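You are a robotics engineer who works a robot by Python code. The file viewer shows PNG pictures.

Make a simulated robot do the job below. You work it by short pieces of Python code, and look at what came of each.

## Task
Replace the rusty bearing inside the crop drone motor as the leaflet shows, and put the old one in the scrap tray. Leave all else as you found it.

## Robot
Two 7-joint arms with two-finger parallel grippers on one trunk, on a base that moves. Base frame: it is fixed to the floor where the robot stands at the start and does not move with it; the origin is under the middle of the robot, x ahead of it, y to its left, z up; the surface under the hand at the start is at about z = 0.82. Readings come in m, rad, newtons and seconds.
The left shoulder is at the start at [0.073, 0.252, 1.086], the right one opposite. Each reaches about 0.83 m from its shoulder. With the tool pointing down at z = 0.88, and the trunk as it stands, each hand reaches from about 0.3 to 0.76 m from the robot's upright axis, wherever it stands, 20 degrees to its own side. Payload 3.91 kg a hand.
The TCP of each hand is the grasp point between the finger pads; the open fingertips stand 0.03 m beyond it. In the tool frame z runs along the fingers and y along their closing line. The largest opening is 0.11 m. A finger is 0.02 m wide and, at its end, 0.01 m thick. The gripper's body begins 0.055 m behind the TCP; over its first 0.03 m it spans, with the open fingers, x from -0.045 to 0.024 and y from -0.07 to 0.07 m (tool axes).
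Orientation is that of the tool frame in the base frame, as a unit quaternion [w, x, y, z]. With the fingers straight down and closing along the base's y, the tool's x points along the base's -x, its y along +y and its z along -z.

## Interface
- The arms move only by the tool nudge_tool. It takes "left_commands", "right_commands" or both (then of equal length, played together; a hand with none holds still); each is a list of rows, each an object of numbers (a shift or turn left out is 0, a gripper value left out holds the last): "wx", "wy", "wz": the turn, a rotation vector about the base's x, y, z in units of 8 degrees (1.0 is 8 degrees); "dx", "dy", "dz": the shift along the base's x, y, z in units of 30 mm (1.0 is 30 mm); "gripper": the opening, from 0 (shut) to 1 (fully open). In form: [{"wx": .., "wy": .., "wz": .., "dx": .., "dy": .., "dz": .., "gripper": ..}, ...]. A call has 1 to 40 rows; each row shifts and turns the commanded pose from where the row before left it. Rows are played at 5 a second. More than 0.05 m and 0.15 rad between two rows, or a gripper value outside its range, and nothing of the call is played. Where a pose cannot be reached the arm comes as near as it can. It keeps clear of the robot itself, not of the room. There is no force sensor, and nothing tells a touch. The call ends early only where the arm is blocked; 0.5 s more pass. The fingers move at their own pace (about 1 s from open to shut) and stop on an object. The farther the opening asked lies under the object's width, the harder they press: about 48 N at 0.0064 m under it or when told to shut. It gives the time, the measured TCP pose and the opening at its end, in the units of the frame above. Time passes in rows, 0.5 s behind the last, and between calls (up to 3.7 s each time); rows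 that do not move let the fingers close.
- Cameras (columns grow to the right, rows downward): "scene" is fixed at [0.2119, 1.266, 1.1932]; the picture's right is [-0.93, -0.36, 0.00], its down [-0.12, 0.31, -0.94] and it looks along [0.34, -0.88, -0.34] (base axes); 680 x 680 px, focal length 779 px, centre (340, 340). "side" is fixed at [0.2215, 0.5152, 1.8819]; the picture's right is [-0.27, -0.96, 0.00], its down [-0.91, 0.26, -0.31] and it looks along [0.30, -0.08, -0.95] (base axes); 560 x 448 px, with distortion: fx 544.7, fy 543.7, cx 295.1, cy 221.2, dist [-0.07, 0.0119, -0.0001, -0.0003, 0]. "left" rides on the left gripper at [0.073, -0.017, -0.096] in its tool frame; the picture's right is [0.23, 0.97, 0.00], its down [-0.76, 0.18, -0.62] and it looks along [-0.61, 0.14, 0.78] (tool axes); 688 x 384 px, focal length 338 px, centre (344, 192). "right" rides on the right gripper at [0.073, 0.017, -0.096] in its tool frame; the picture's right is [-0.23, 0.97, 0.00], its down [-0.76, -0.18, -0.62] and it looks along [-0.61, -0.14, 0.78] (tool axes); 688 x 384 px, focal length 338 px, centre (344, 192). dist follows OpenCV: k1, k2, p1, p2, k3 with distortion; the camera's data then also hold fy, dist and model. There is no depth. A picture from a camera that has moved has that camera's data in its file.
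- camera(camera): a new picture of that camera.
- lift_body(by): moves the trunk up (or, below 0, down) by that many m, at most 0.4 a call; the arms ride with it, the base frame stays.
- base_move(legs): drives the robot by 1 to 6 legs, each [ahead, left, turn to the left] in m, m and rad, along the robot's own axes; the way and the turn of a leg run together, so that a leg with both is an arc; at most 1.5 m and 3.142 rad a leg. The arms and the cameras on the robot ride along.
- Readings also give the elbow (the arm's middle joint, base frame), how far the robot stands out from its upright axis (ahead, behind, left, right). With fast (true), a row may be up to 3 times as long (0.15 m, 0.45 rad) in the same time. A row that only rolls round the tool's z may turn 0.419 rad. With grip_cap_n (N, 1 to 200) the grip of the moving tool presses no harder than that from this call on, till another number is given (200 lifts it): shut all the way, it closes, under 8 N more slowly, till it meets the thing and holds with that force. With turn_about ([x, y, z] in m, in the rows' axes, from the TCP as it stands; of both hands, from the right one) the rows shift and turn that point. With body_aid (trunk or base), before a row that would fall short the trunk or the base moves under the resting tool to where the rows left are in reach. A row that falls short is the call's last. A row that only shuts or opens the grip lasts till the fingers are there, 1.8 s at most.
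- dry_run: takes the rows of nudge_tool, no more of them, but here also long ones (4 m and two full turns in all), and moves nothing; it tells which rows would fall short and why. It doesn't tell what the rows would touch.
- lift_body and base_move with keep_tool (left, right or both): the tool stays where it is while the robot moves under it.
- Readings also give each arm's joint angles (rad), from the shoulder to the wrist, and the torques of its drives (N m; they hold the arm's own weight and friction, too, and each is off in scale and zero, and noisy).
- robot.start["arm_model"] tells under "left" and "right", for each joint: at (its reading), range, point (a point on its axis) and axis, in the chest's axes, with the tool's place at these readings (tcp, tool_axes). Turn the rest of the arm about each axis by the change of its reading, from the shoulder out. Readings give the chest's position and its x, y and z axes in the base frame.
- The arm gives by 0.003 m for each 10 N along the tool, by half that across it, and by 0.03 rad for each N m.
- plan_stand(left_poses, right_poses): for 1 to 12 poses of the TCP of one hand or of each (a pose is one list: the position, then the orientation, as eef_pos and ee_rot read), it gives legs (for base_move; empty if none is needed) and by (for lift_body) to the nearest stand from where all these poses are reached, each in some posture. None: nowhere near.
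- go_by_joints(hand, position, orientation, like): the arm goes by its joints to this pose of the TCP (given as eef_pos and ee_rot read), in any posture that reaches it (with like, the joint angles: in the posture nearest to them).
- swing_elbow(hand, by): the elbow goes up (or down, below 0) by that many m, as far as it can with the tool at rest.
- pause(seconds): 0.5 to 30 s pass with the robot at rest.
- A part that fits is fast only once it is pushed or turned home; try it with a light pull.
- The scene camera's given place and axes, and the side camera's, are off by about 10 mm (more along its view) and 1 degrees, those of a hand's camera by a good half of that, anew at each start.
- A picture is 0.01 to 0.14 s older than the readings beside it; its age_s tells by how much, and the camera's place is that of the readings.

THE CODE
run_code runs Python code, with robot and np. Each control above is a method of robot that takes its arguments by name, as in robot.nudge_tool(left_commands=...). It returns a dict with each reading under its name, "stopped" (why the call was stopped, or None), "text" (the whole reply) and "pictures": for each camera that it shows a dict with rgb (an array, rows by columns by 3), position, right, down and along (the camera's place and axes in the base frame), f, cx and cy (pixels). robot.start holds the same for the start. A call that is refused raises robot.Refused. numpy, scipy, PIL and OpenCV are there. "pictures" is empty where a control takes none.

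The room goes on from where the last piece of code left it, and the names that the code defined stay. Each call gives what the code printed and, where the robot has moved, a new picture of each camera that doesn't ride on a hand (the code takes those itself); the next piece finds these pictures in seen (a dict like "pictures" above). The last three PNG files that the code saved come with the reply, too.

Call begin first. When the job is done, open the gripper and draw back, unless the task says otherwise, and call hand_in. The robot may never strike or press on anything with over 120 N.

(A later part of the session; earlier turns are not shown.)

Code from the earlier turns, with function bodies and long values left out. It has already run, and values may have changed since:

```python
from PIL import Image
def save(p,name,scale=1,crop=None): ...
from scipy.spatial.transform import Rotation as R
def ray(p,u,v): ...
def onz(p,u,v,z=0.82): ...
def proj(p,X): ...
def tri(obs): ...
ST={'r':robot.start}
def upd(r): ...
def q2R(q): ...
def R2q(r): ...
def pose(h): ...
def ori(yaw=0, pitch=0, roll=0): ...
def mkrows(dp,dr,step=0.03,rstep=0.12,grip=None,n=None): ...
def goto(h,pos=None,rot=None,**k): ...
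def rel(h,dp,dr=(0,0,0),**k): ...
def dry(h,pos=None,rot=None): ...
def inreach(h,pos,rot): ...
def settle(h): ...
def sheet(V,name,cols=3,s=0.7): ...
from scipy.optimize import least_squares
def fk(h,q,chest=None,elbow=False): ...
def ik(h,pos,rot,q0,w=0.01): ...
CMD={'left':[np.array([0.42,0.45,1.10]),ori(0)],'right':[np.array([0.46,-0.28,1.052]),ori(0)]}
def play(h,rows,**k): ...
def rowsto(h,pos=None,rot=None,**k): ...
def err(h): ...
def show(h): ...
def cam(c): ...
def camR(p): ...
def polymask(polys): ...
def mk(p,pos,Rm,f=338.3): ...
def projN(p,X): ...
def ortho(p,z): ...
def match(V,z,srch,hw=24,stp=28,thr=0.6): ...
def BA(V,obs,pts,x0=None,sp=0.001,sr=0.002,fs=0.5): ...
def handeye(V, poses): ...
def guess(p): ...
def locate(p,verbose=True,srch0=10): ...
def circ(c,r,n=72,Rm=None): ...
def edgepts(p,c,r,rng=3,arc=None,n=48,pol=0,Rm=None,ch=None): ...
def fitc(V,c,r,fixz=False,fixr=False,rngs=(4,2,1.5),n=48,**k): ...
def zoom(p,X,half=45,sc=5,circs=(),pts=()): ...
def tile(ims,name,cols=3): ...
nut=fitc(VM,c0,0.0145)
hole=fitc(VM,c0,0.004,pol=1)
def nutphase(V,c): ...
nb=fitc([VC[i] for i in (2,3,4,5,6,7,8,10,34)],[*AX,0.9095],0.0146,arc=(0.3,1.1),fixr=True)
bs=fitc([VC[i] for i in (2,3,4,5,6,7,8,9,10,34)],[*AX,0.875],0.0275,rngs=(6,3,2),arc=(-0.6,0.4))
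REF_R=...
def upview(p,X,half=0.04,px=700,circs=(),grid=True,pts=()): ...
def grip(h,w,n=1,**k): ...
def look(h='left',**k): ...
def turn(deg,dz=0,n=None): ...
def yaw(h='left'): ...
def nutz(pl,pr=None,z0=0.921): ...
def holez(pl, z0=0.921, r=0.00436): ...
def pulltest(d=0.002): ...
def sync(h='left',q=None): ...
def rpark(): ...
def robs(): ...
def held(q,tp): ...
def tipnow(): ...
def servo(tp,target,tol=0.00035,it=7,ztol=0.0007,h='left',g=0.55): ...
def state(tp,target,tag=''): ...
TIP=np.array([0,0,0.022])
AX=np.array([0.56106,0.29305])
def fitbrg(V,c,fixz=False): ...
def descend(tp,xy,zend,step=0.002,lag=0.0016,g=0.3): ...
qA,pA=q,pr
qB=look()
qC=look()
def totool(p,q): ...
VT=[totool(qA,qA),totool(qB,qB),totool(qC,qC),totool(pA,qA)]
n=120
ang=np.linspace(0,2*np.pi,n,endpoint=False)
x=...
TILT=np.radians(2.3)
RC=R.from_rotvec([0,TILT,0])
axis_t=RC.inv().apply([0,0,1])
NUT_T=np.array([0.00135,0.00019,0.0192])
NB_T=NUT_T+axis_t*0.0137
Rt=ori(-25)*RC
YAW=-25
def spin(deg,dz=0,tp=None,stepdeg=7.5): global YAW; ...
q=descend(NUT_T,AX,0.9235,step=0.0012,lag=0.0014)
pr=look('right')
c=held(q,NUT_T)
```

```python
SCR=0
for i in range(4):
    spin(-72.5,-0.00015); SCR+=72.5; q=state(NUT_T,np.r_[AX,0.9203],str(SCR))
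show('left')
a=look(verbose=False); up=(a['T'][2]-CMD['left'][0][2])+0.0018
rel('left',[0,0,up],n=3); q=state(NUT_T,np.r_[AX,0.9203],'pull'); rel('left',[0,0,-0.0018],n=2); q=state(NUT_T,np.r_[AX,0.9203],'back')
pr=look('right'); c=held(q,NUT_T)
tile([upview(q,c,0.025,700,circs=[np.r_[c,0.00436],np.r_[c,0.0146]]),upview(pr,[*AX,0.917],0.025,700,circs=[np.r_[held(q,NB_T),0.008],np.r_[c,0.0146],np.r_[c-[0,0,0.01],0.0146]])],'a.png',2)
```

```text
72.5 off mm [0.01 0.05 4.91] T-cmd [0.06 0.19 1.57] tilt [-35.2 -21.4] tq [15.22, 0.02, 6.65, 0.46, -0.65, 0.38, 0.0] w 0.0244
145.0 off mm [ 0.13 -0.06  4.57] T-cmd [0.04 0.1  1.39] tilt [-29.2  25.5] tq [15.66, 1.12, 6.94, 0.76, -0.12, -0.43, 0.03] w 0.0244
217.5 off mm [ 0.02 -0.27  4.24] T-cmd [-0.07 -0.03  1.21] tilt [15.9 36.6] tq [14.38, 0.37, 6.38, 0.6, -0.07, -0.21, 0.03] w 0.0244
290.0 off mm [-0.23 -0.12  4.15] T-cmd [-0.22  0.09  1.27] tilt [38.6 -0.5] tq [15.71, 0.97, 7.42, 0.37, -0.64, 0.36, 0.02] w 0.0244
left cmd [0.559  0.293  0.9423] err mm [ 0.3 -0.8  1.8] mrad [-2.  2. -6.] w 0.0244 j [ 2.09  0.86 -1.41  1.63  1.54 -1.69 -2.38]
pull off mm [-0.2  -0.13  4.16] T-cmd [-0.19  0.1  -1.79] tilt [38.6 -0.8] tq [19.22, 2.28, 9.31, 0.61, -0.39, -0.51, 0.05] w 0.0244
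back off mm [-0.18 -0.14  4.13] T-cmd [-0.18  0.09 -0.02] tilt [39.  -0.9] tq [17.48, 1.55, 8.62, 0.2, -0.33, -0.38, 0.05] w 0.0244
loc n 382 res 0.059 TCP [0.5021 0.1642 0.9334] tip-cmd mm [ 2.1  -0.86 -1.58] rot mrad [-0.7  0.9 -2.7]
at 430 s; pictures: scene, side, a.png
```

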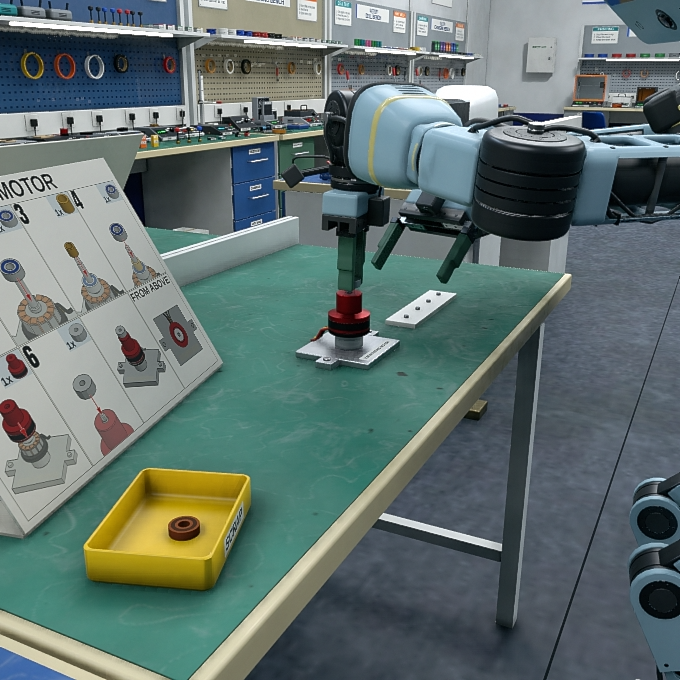

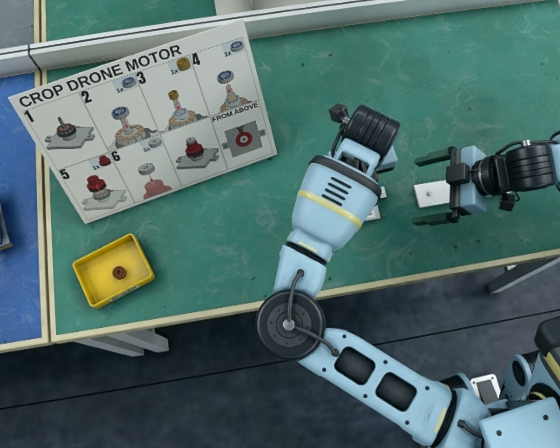

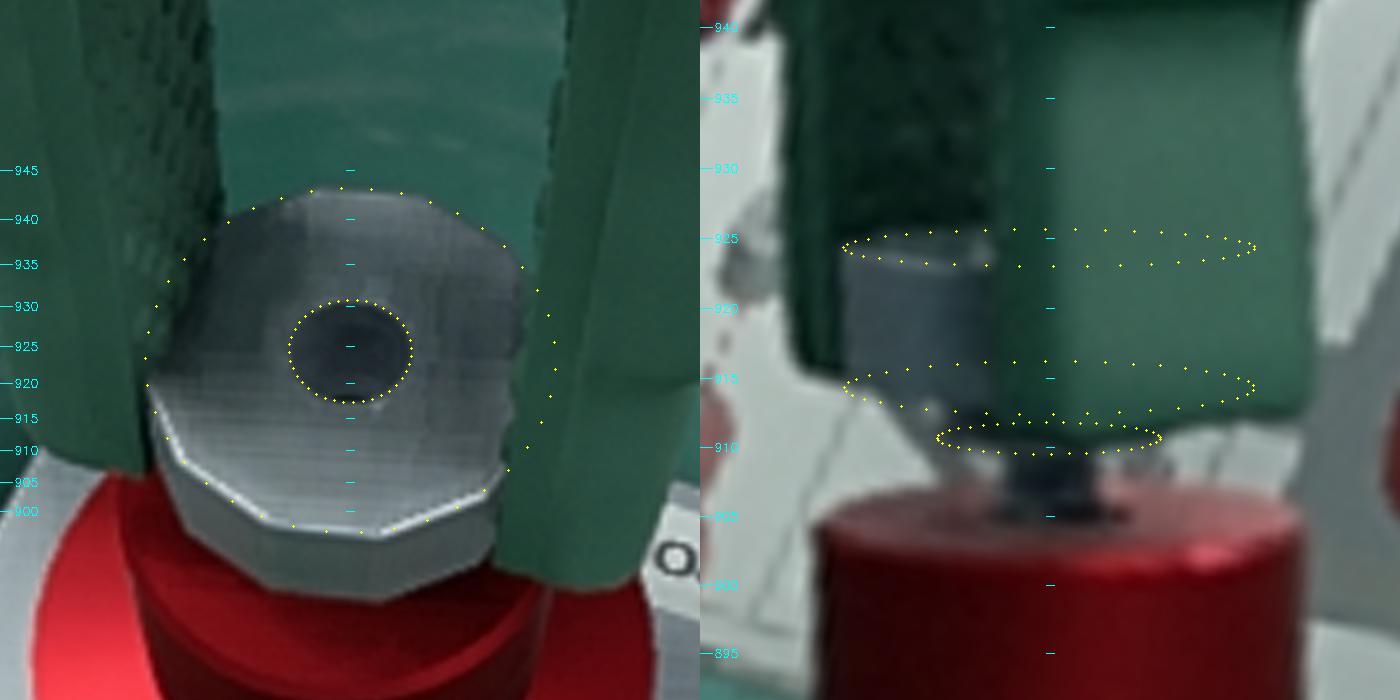

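```python
NZ=0.9244
def regrip(ytarget=110):
    global NZ,YAW,NUT_T
    grip('left',0.045,1)
    pl=sync(); NZ=holez(pl,NZ)/1000
    spin(ytarget-YAW-150,tp=np.zeros(3),stepdeg=15) if ytarget-YAW>160 else None
    goto('left',[*AX,NZ+0.0190],ori(YAW)); p2=look(verbose=False); NZ=holez(p2,NZ)/1000
    ph=nutphase([pl,p2],np.r_[AX,NZ])[0]
    y0=ytarget+((ph-15-ytarget+15)%30-15); print('nut z',NZ,'phase',round(ph,1),'y0',round(y0,1))
    spin(y0-YAW,tp=np.zeros(3),stepdeg=15)
    servo(TIP,[*AX,NZ+0.0190-0.022],tol=0.0005,it=3,ztol=0.0008)
    grip('left',0.0,1); q=look(verbose=False); NUT_T=q['TR'].inv().apply(np.r_[AX,NZ]-q['T']); print('nut in tool',(NUT_T*1000).round(2),ST['r']['left_width'])
for s in range(3):
    regrip()
    for i in range(2):
        spin(-145,-0.0005,tp=NUT_T); SCR+=145; NZ-=0.0005; q=state(NUT_T,np.r_[AX,0.9203],str(SCR))
pr=look('right'); c=held(q,NUT_T)
tile([upview(q,c,0.025,700,circs=[np.r_[c,0.00436],np.r_[c,0.0146]]),upview(pr,[*AX,0.917],0.025,700,circs=[nut,nb])],'a.png',2)
```

```text
sync [-0.63  1.28  0.01]
nut z 0.9242999999999999 phase 23.0 y0 98.0
 servo err mm [-0.58  0.6  -0.37] tilt mrad [-4.4  1.5]
 servo err mm [-0.25 -0.24 -0.41] tilt mrad [-3.9  1.2]
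nut in tool [ 0.13  0.2  18.41] 0.0247
435.0 off mm [ 0.23 -0.13  3.45] T-cmd [ 0.06 -0.23 -1.06] tilt [0.9 2.1] tq [19.62, 0.69, 9.23, 0.49, -0.68, 0.53, 0.03] w 0.0246
580.0 off mm [-0.25 -0.11  3.04] T-cmd [-0.32 -0.22 -0.96] tilt [-4.4  2.9] tq [19.94, 0.43, 10.29, 1.01, -0.28, 0.45, 0.07] w 0.0246
sync [ 0.21 -0.15  1.25]
nut z 0.9234 phase 11.4 y0 116.4
 servo err mm [-0.02  1.18  0.47] tilt mrad [1.8 3.6]
 servo err mm [0.03 0.13 0.51] tilt mrad [0.1 3.7]
nut in tool [ 0.02  0.05 18.4 ] 0.0246
725.0 off mm [ 0.07 -0.09  2.61] T-cmd [ 0.14  0.24 -0.08] tilt [ 0.  -4.2] tq [20.17, -0.1, 9.88, 0.89, -0.08, -0.06, 0.11] w 0.0246
870.0 off mm [-0.12  0.    2.26] T-cmd [0.01 0.23 0.08] tilt [-3.3  1.6] tq [22.0, 0.29, 10.93, 0.78, -0.33, 0.05, 0.12] w 0.0246
sync [-0.09  0.03  0.85]
nut z 0.9223 phase 12.9 y0 117.9
 servo err mm [-0.46 -0.19  0.17] tilt mrad [0.1 1.5]
nut in tool [-0.25 -0.12 19.03] 0.0266
1015.0 off mm [-0.02 -0.29  1.5 ] T-cmd [-0.44 -0.75  0.21] tilt [-1.5  1.1] tq [18.52, 0.24, 8.04, 0.2, -0.67, 0.27, 0.11] w 0.0266
1160.0 off mm [-0.25  0.15  1.13] T-cmd [-0.74 -0.26  0.34] tilt [ 2.2 -1.6] tq [18.87, 1.26, 8.58, 0.4, -0.36, -0.29, 0.01] w 0.0266
loc n 394 res 0.059 TCP [0.5021 0.1643 0.9339] tip-cmd mm [ 2.15 -0.75 -1.15] rot mrad [-0.2  0.7 -2.8]
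at 481 s; pictures: scene, side, a.png
```

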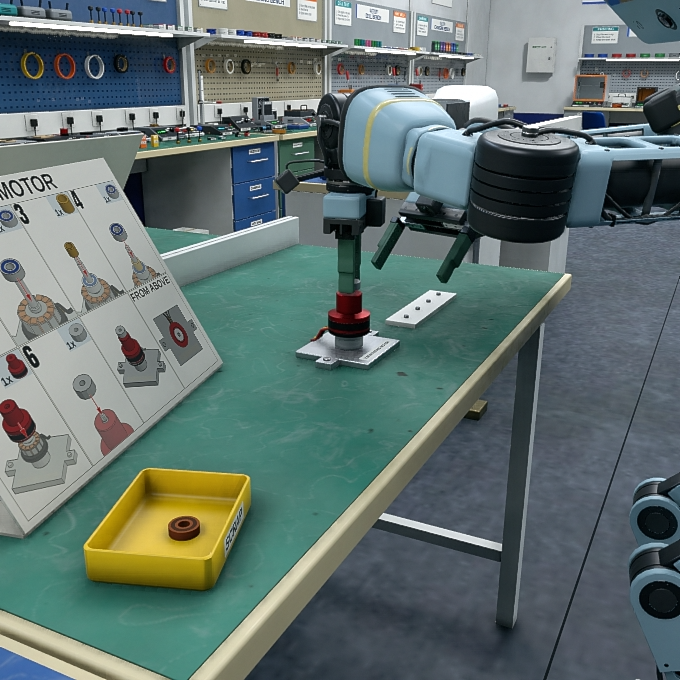

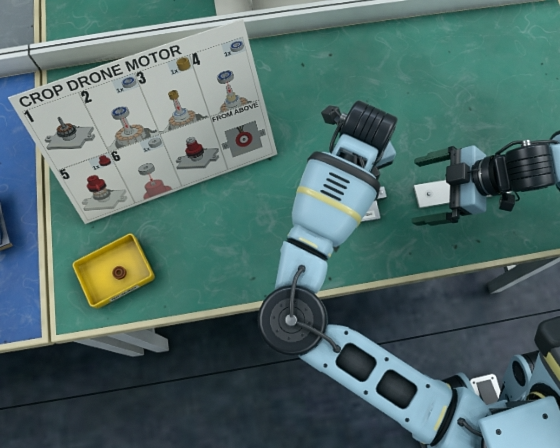

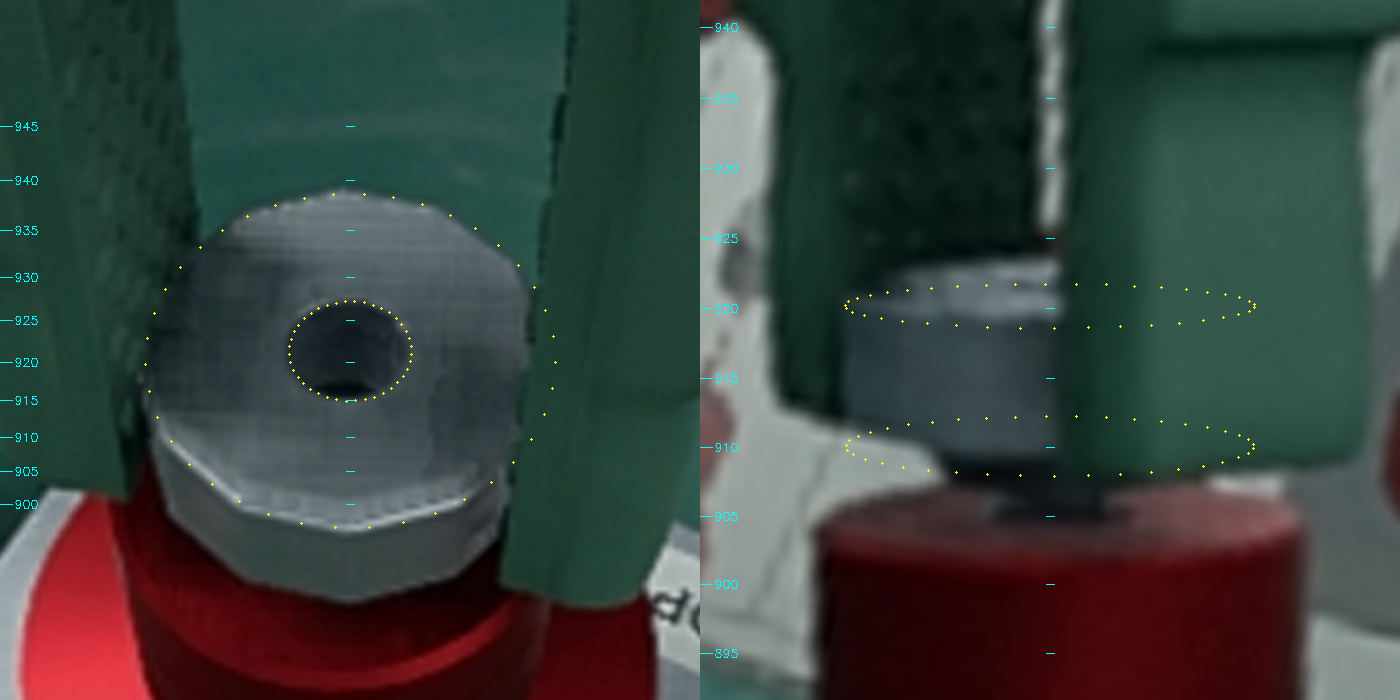

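```python
regrip()
for i in range(3):
    spin(-60,-0.0002,tp=NUT_T); SCR+=60; NZ-=0.0002; q=state(NUT_T,np.r_[AX,0.9203],str(SCR))
regrip(70)
def tq7(): return ST['r']['left_joint torques'][6]
for i in range(16):
    spin(-10,-0.00003,tp=NUT_T,stepdeg=5); SCR+=10; t1=tq7(); settle('left'); t2=tq7()
    q=look(verbose=False); c=held(q,NUT_T)
    print(SCR,'tq',t1,t2,'w',ST['r']['left_width'],'z',round(c[2]*1000,2),'yaw err',round(np.degrees((q['TR']*CMD['left'][1].inv()).as_rotvec()[2]),2),'phase rel',round((nutphase([q],np.r_[AX,c[2]])[0]-YAW)%30,1))
    if min(t1,t2)<-0.2: break
pr=look('right')
tile([upview(q,c,0.025,700,circs=[np.r_[c,0.00436],np.r_[c,0.0146]]),upview(pr,[*AX,0.917],0.025,700,circs=[nut,nb])],'a.png',2)
```

```text
sync [-1.03  1.02  1.51]
nut z 0.9213 phase 22.9 y0 97.9
 servo err mm [-0.58  1.38 -0.1 ] tilt mrad [-3.1  1.4]
 servo err mm [-0.34  0.26 -0.01] tilt mrad [-3.1  2. ]
nut in tool [-0.26  0.19 18.99] 0.0265
1220.0 off mm [0.01 0.05 0.81] T-cmd [-0.15  0.06 -0.01] tilt [-1.5  3. ] tq [17.51, 0.48, 8.49, 0.45, -0.44, 0.26, 0.01] w 0.0265
1280.0 off mm [ 0.18 -0.01  0.54] T-cmd [-0.02  0.02 -0.08] tilt [0.8 1.8] tq [17.53, 0.78, 8.03, 1.64, 0.04, 0.12, 0.03] w 0.0265
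1340.0 off mm [ 0.09 -0.27  0.27] T-cmd [-0.13 -0.2  -0.15] tilt [ 1.9 -0.1] tq [17.09, -0.03, 8.37, 1.03, -0.11, 0.0, 0.02] w 0.0265
sync [-0.06 -0.17 -0.25]
nut z 0.9208999999999999 phase 24.1 y0 69.1
 servo err mm [-0.18 -0.16 -0.03] tilt mrad [-1.   2.3]
nut in tool [ 0.27  0.07 18.92] 0.0244
1350.0 tq 0.03 0.08 w 0.0244 z 920.91 yaw err -0.1 phase rel 9.3
1360.0 tq 0.1 0.07 w 0.0244 z 920.89 yaw err -0.15 phase rel 8.1
1370.0 tq 0.0 0.05 w 0.0244 z 920.86 yaw err -0.24 phase rel 8.4
1380.0 tq 0.02 0.01 w 0.0244 z 920.84 yaw err -0.38 phase rel 9.4
1390.0 tq 0.03 0.06 w 0.0244 z 920.81 yaw err -0.08 phase rel 7.7
1400.0 tq 0.01 0.09 w 0.0244 z 920.76 yaw err -0.25 phase rel 7.0
1410.0 tq -0.08 0.05 w 0.0244 z 920.73 yaw err 0.12 phase rel 6.4
1420.0 tq -0.18 -0.07 w 0.0244 z 920.65 yaw err 0.17 phase rel 6.7
1430.0 tq -0.29 -0.19 w 0.0244 z 920.64 yaw err 0.29 phase rel 7.5
loc n 390 res 0.059 TCP [0.502  0.1645 0.9332] tip-cmd mm [ 2.07 -0.52 -1.86] rot mrad [-1.   1.1 -2.7]
at 511 s; pictures: scene, side, a.png
```

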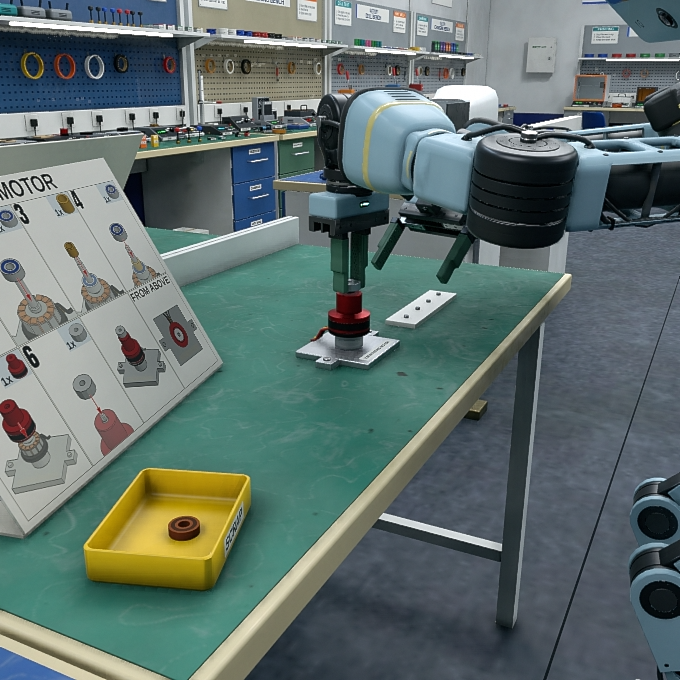

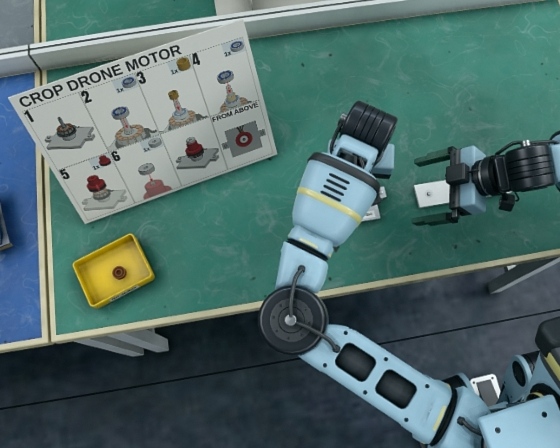

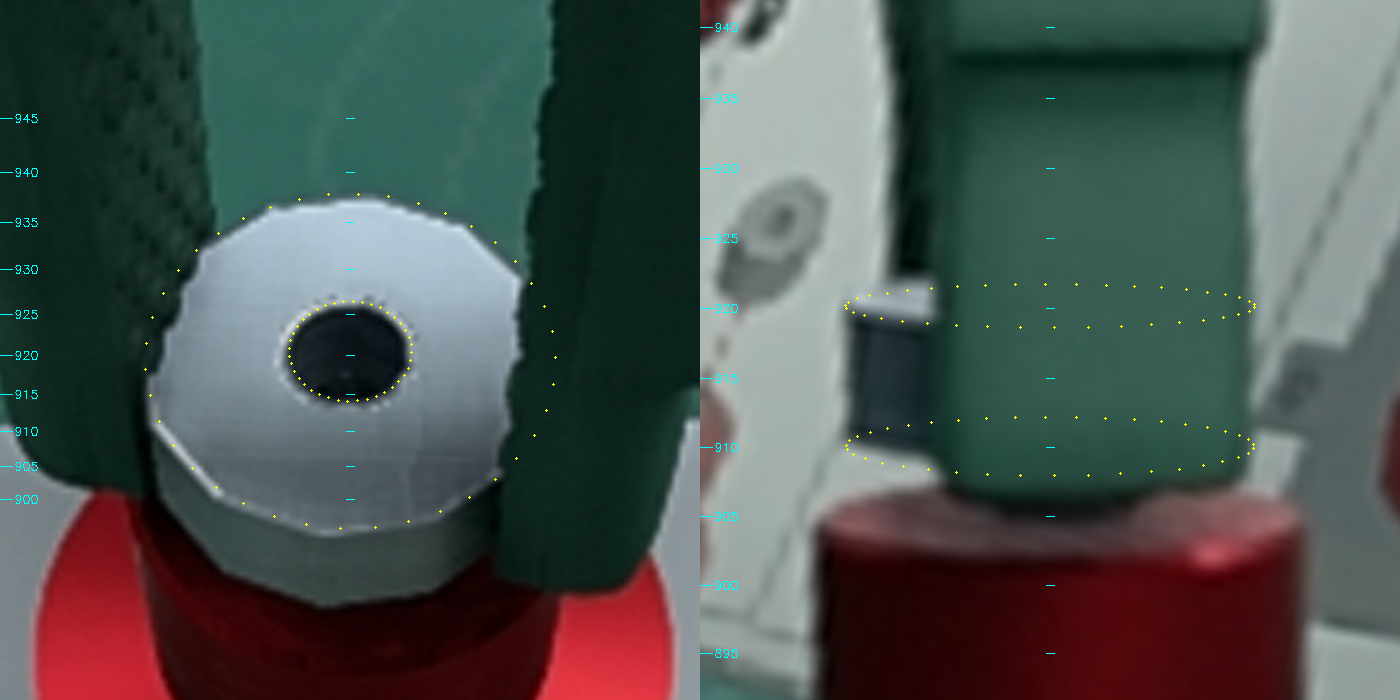

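```python
for i in range(4):
    spin(-5,-0.00002,tp=NUT_T,stepdeg=2.5); SCR+=5; t1=tq7(); settle('left'); t2=tq7()
    q=look(verbose=False); c=held(q,NUT_T)
    print(SCR,'tq',t1,t2,'w',ST['r']['left_width'],'z',round(c[2]*1000,2),'yaw err',round(np.degrees((q['TR']*CMD['left'][1].inv()).as_rotvec()[2]),2),'phase rel',round((nutphase([q],np.r_[AX,c[2]])[0]-YAW)%30,1))
    if min(t1,t2)<-0.45: break
tile([upview(q,c,0.025,700,circs=[np.r_[c,0.00436],np.r_[c,0.0146]])],'a.png',1)
```

```text
1435.0 tq -0.42 -0.35 w 0.0244 z 920.63 yaw err 0.57 phase rel 8.9
1440.0 tq -0.71 -0.74 w 0.0248 z 920.82 yaw err 1.33 phase rel 14.9
at 513 s; pictures: scene, side, a.png
```

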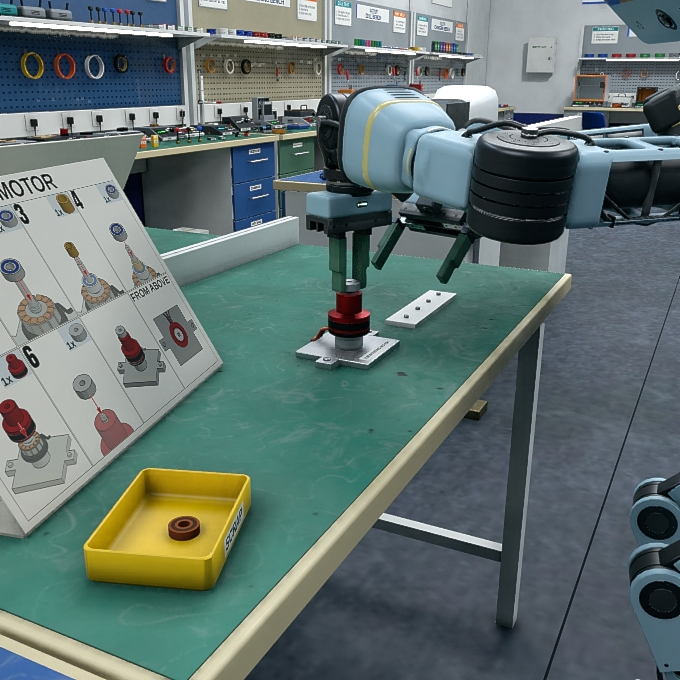

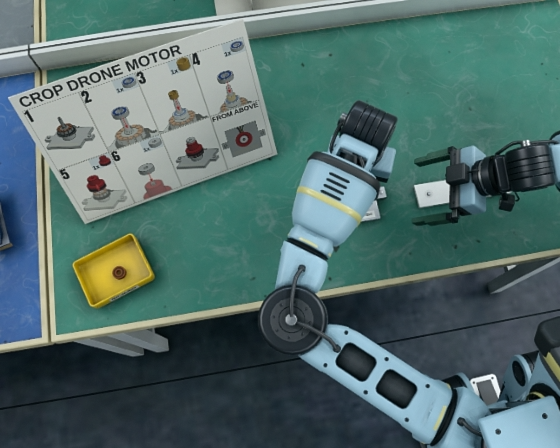

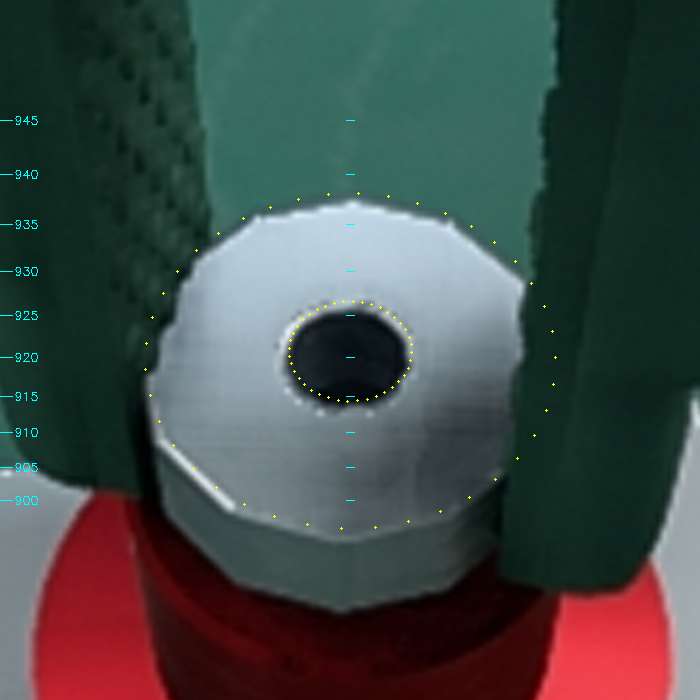

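```python
grip('left',0.06,1); rel('left',[0,0,0.03],n=3); grip('left',0.11,0); sync()
F=[]
for y in (-90,0,80):
    goto('left',[0.565,0.296,0.97],ori(y)); F.append(look())
pr=look('right')
nf=fitc(F,nut[:3],0.0146); hf=fitc(F,nut[:3],0.00436,pol=1); print('before',nut*1000,hole*1000,'phase',nutphase(F,nf[:3]))
bsf=fitc(F,bs[:3],bs[3],arc=(-0.6,0.4)); print(bs*1000)
tile([upview(pr,[*AX,0.885],0.05,700,circs=[nut,nb,bs]),upview(REF_R,[*AX,0.885],0.05,700,circs=[nut,nb,bs])],'a.png',2)
```

```text
sync [ 0.6 -0.3  1.5]
loc n 441 res 0.052 TCP [0.5637 0.2964 0.969 ] tip-cmd mm [-1.31  0.33 -1.02] rot mrad [-3.7 -0.3 -5.8]
loc n 515 res 0.041 TCP [0.5642 0.296  0.9697] tip-cmd mm [-0.81 -0.02 -0.3 ] rot mrad [-0.1 -0.2 -1.1]
loc n 398 res 0.057 TCP [0.5642 0.296  0.9704] tip-cmd mm [-0.89  0.09  0.4 ] rot mrad [ 3.3  2.  -1.3]
loc n 382 res 0.053 TCP [0.5018 0.1644 0.9335] tip-cmd mm [ 1.82 -0.66 -1.51] rot mrad [-0.8  0.9 -2.6]
circle [561.1  293.   920.06  14.6 ] n 141 res 0.35
circle [561.04 293.03 920.28   4.37] n 145 res 0.21
before [561.0029 293.0315 920.2784  14.5964] [561.0061 293.0348 920.3737   4.3601] phase (np.float64(13.002720912219623), np.float64(0.07607622022224321))
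circle [561.54 292.56 876.18  28.85] n 48 res 0.1
[561.0307 293.0789 876.0556  28.8886]
at 525 s; pictures: scene, side, a.png
```

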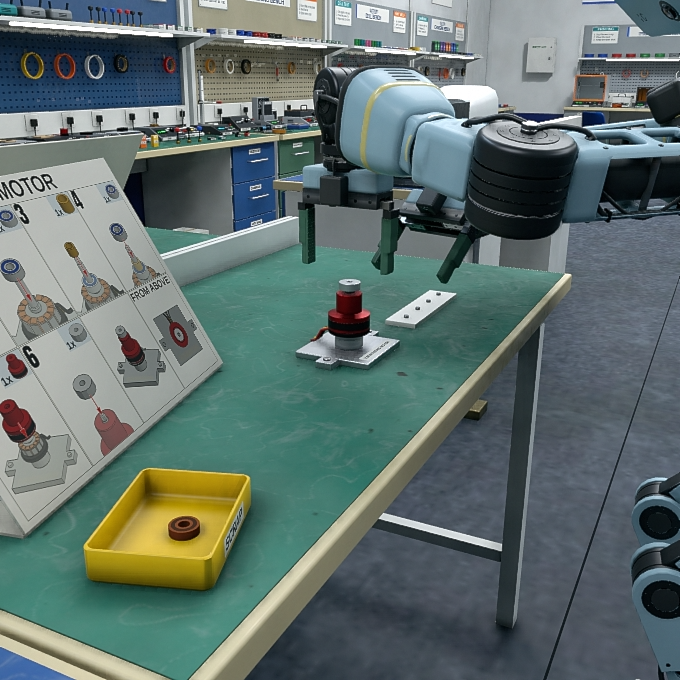

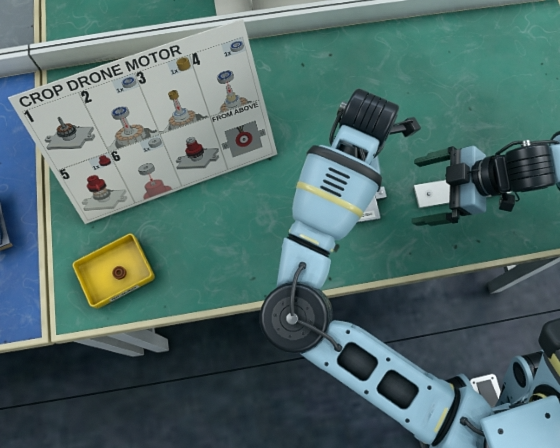

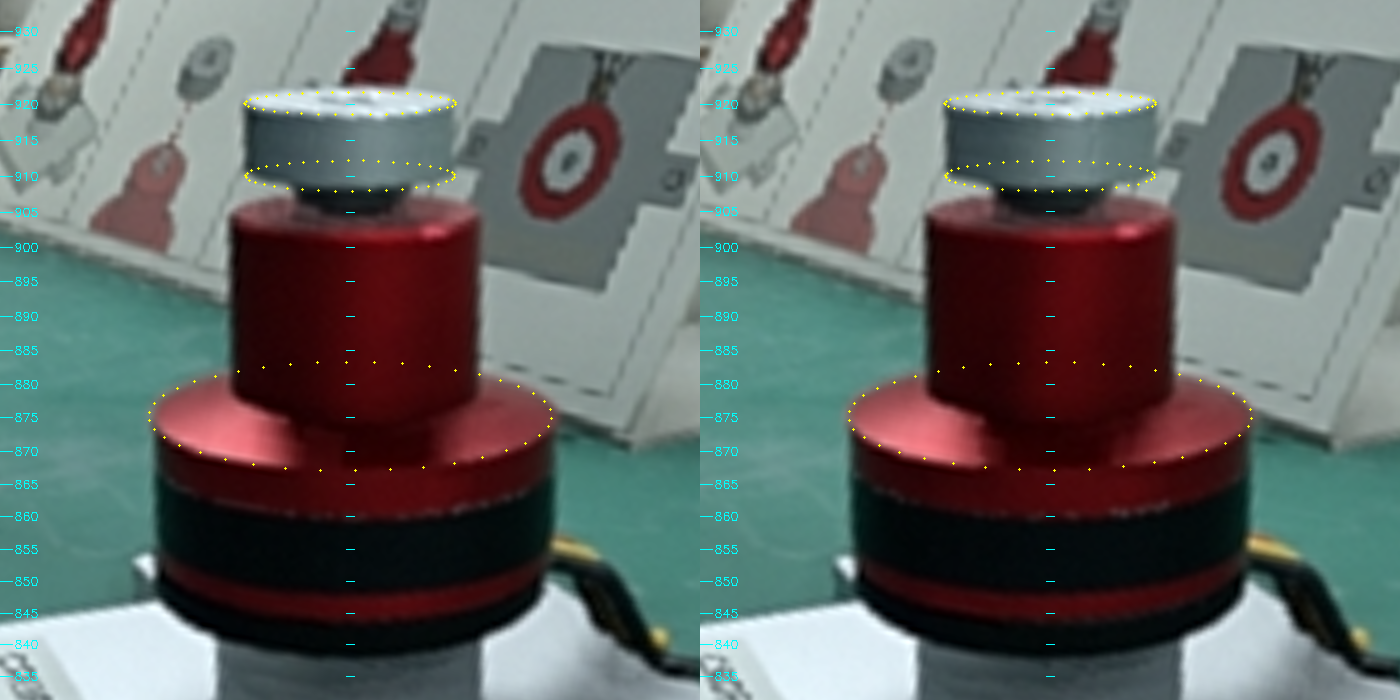

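```python
rpark(); goto('right',[0.42,-0.25,1.06],ori(0))
goto('left',[0.55,0.31,1.04],ori(30)); goto('left',[0.42,0.44,1.07],ori(0)); settle('left'); show('left'); show('right')
s=robot.camera(camera='scene')['pictures']['scene']; d=robot.camera(camera='side')['pictures']['side']
A=robot.start['pictures']['scene']['rgb']
Image.fromarray(np.hstack([A[230:620,0:500],s['rgb'][230:620,0:500],np.clip(np.abs(A.astype(int)-s['rgb'])*3,0,255).astype(np.uint8)[230:620,0:500]])).save('a.png')
```

```text
left cmd [0.42 0.44 1.07] err mm [-0.9  0.3  1.1] mrad [-2. -2. -2.] w 0.1101 j [ 2.38  1.34 -1.35  1.87  1.79 -2.01  0.58]
right cmd [ 0.42 -0.25  1.06] err mm [ 2.5 -1.2 -0.8] mrad [ 2.  6. -0.] w 0.1098 j [ 2.39  0.96 -1.4   2.05  1.92 -1.85  1.15]
at 535 s; pictures: scene, side, a.png
```

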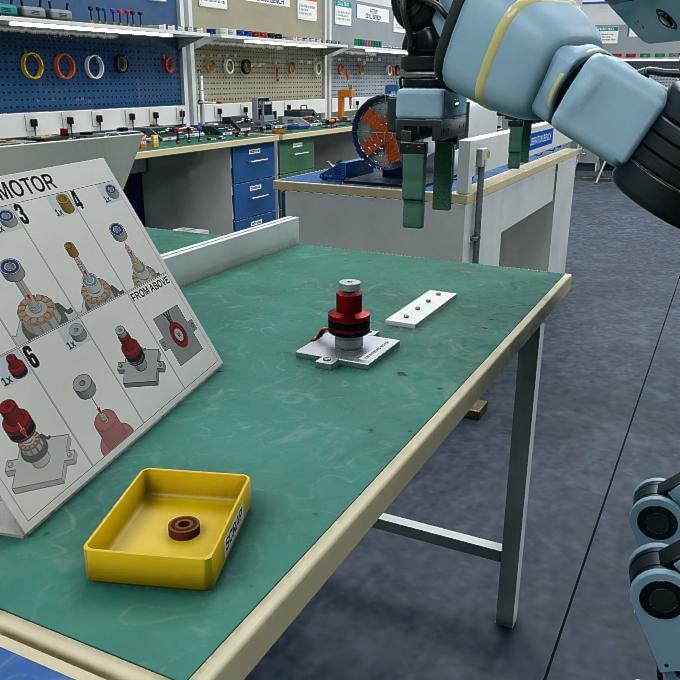

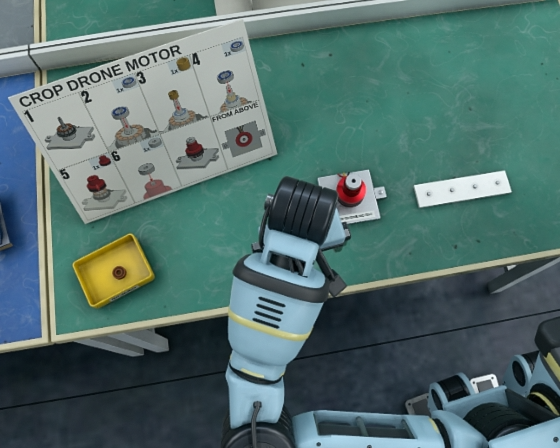

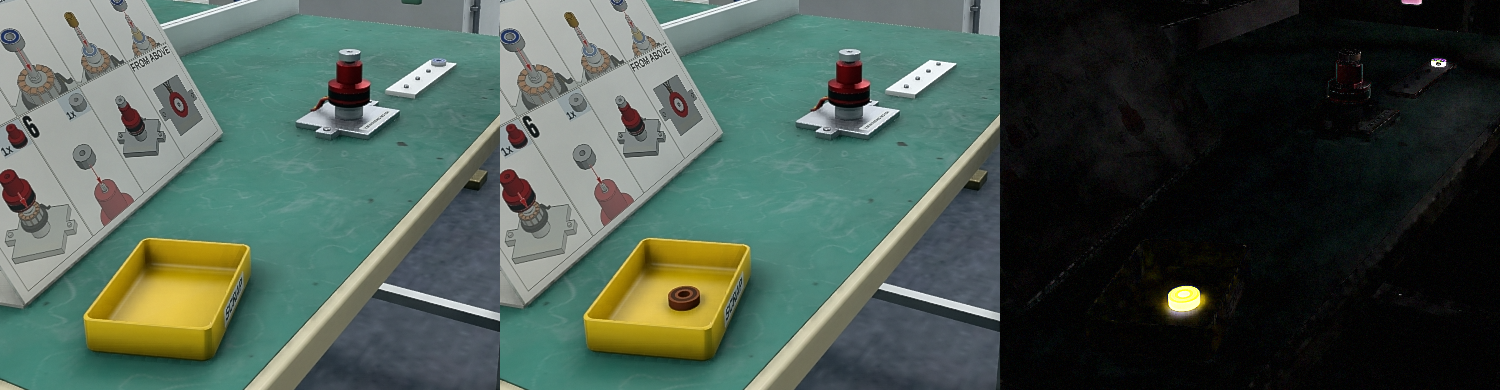

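Request:
hand_in()

```text
Handed in.
```

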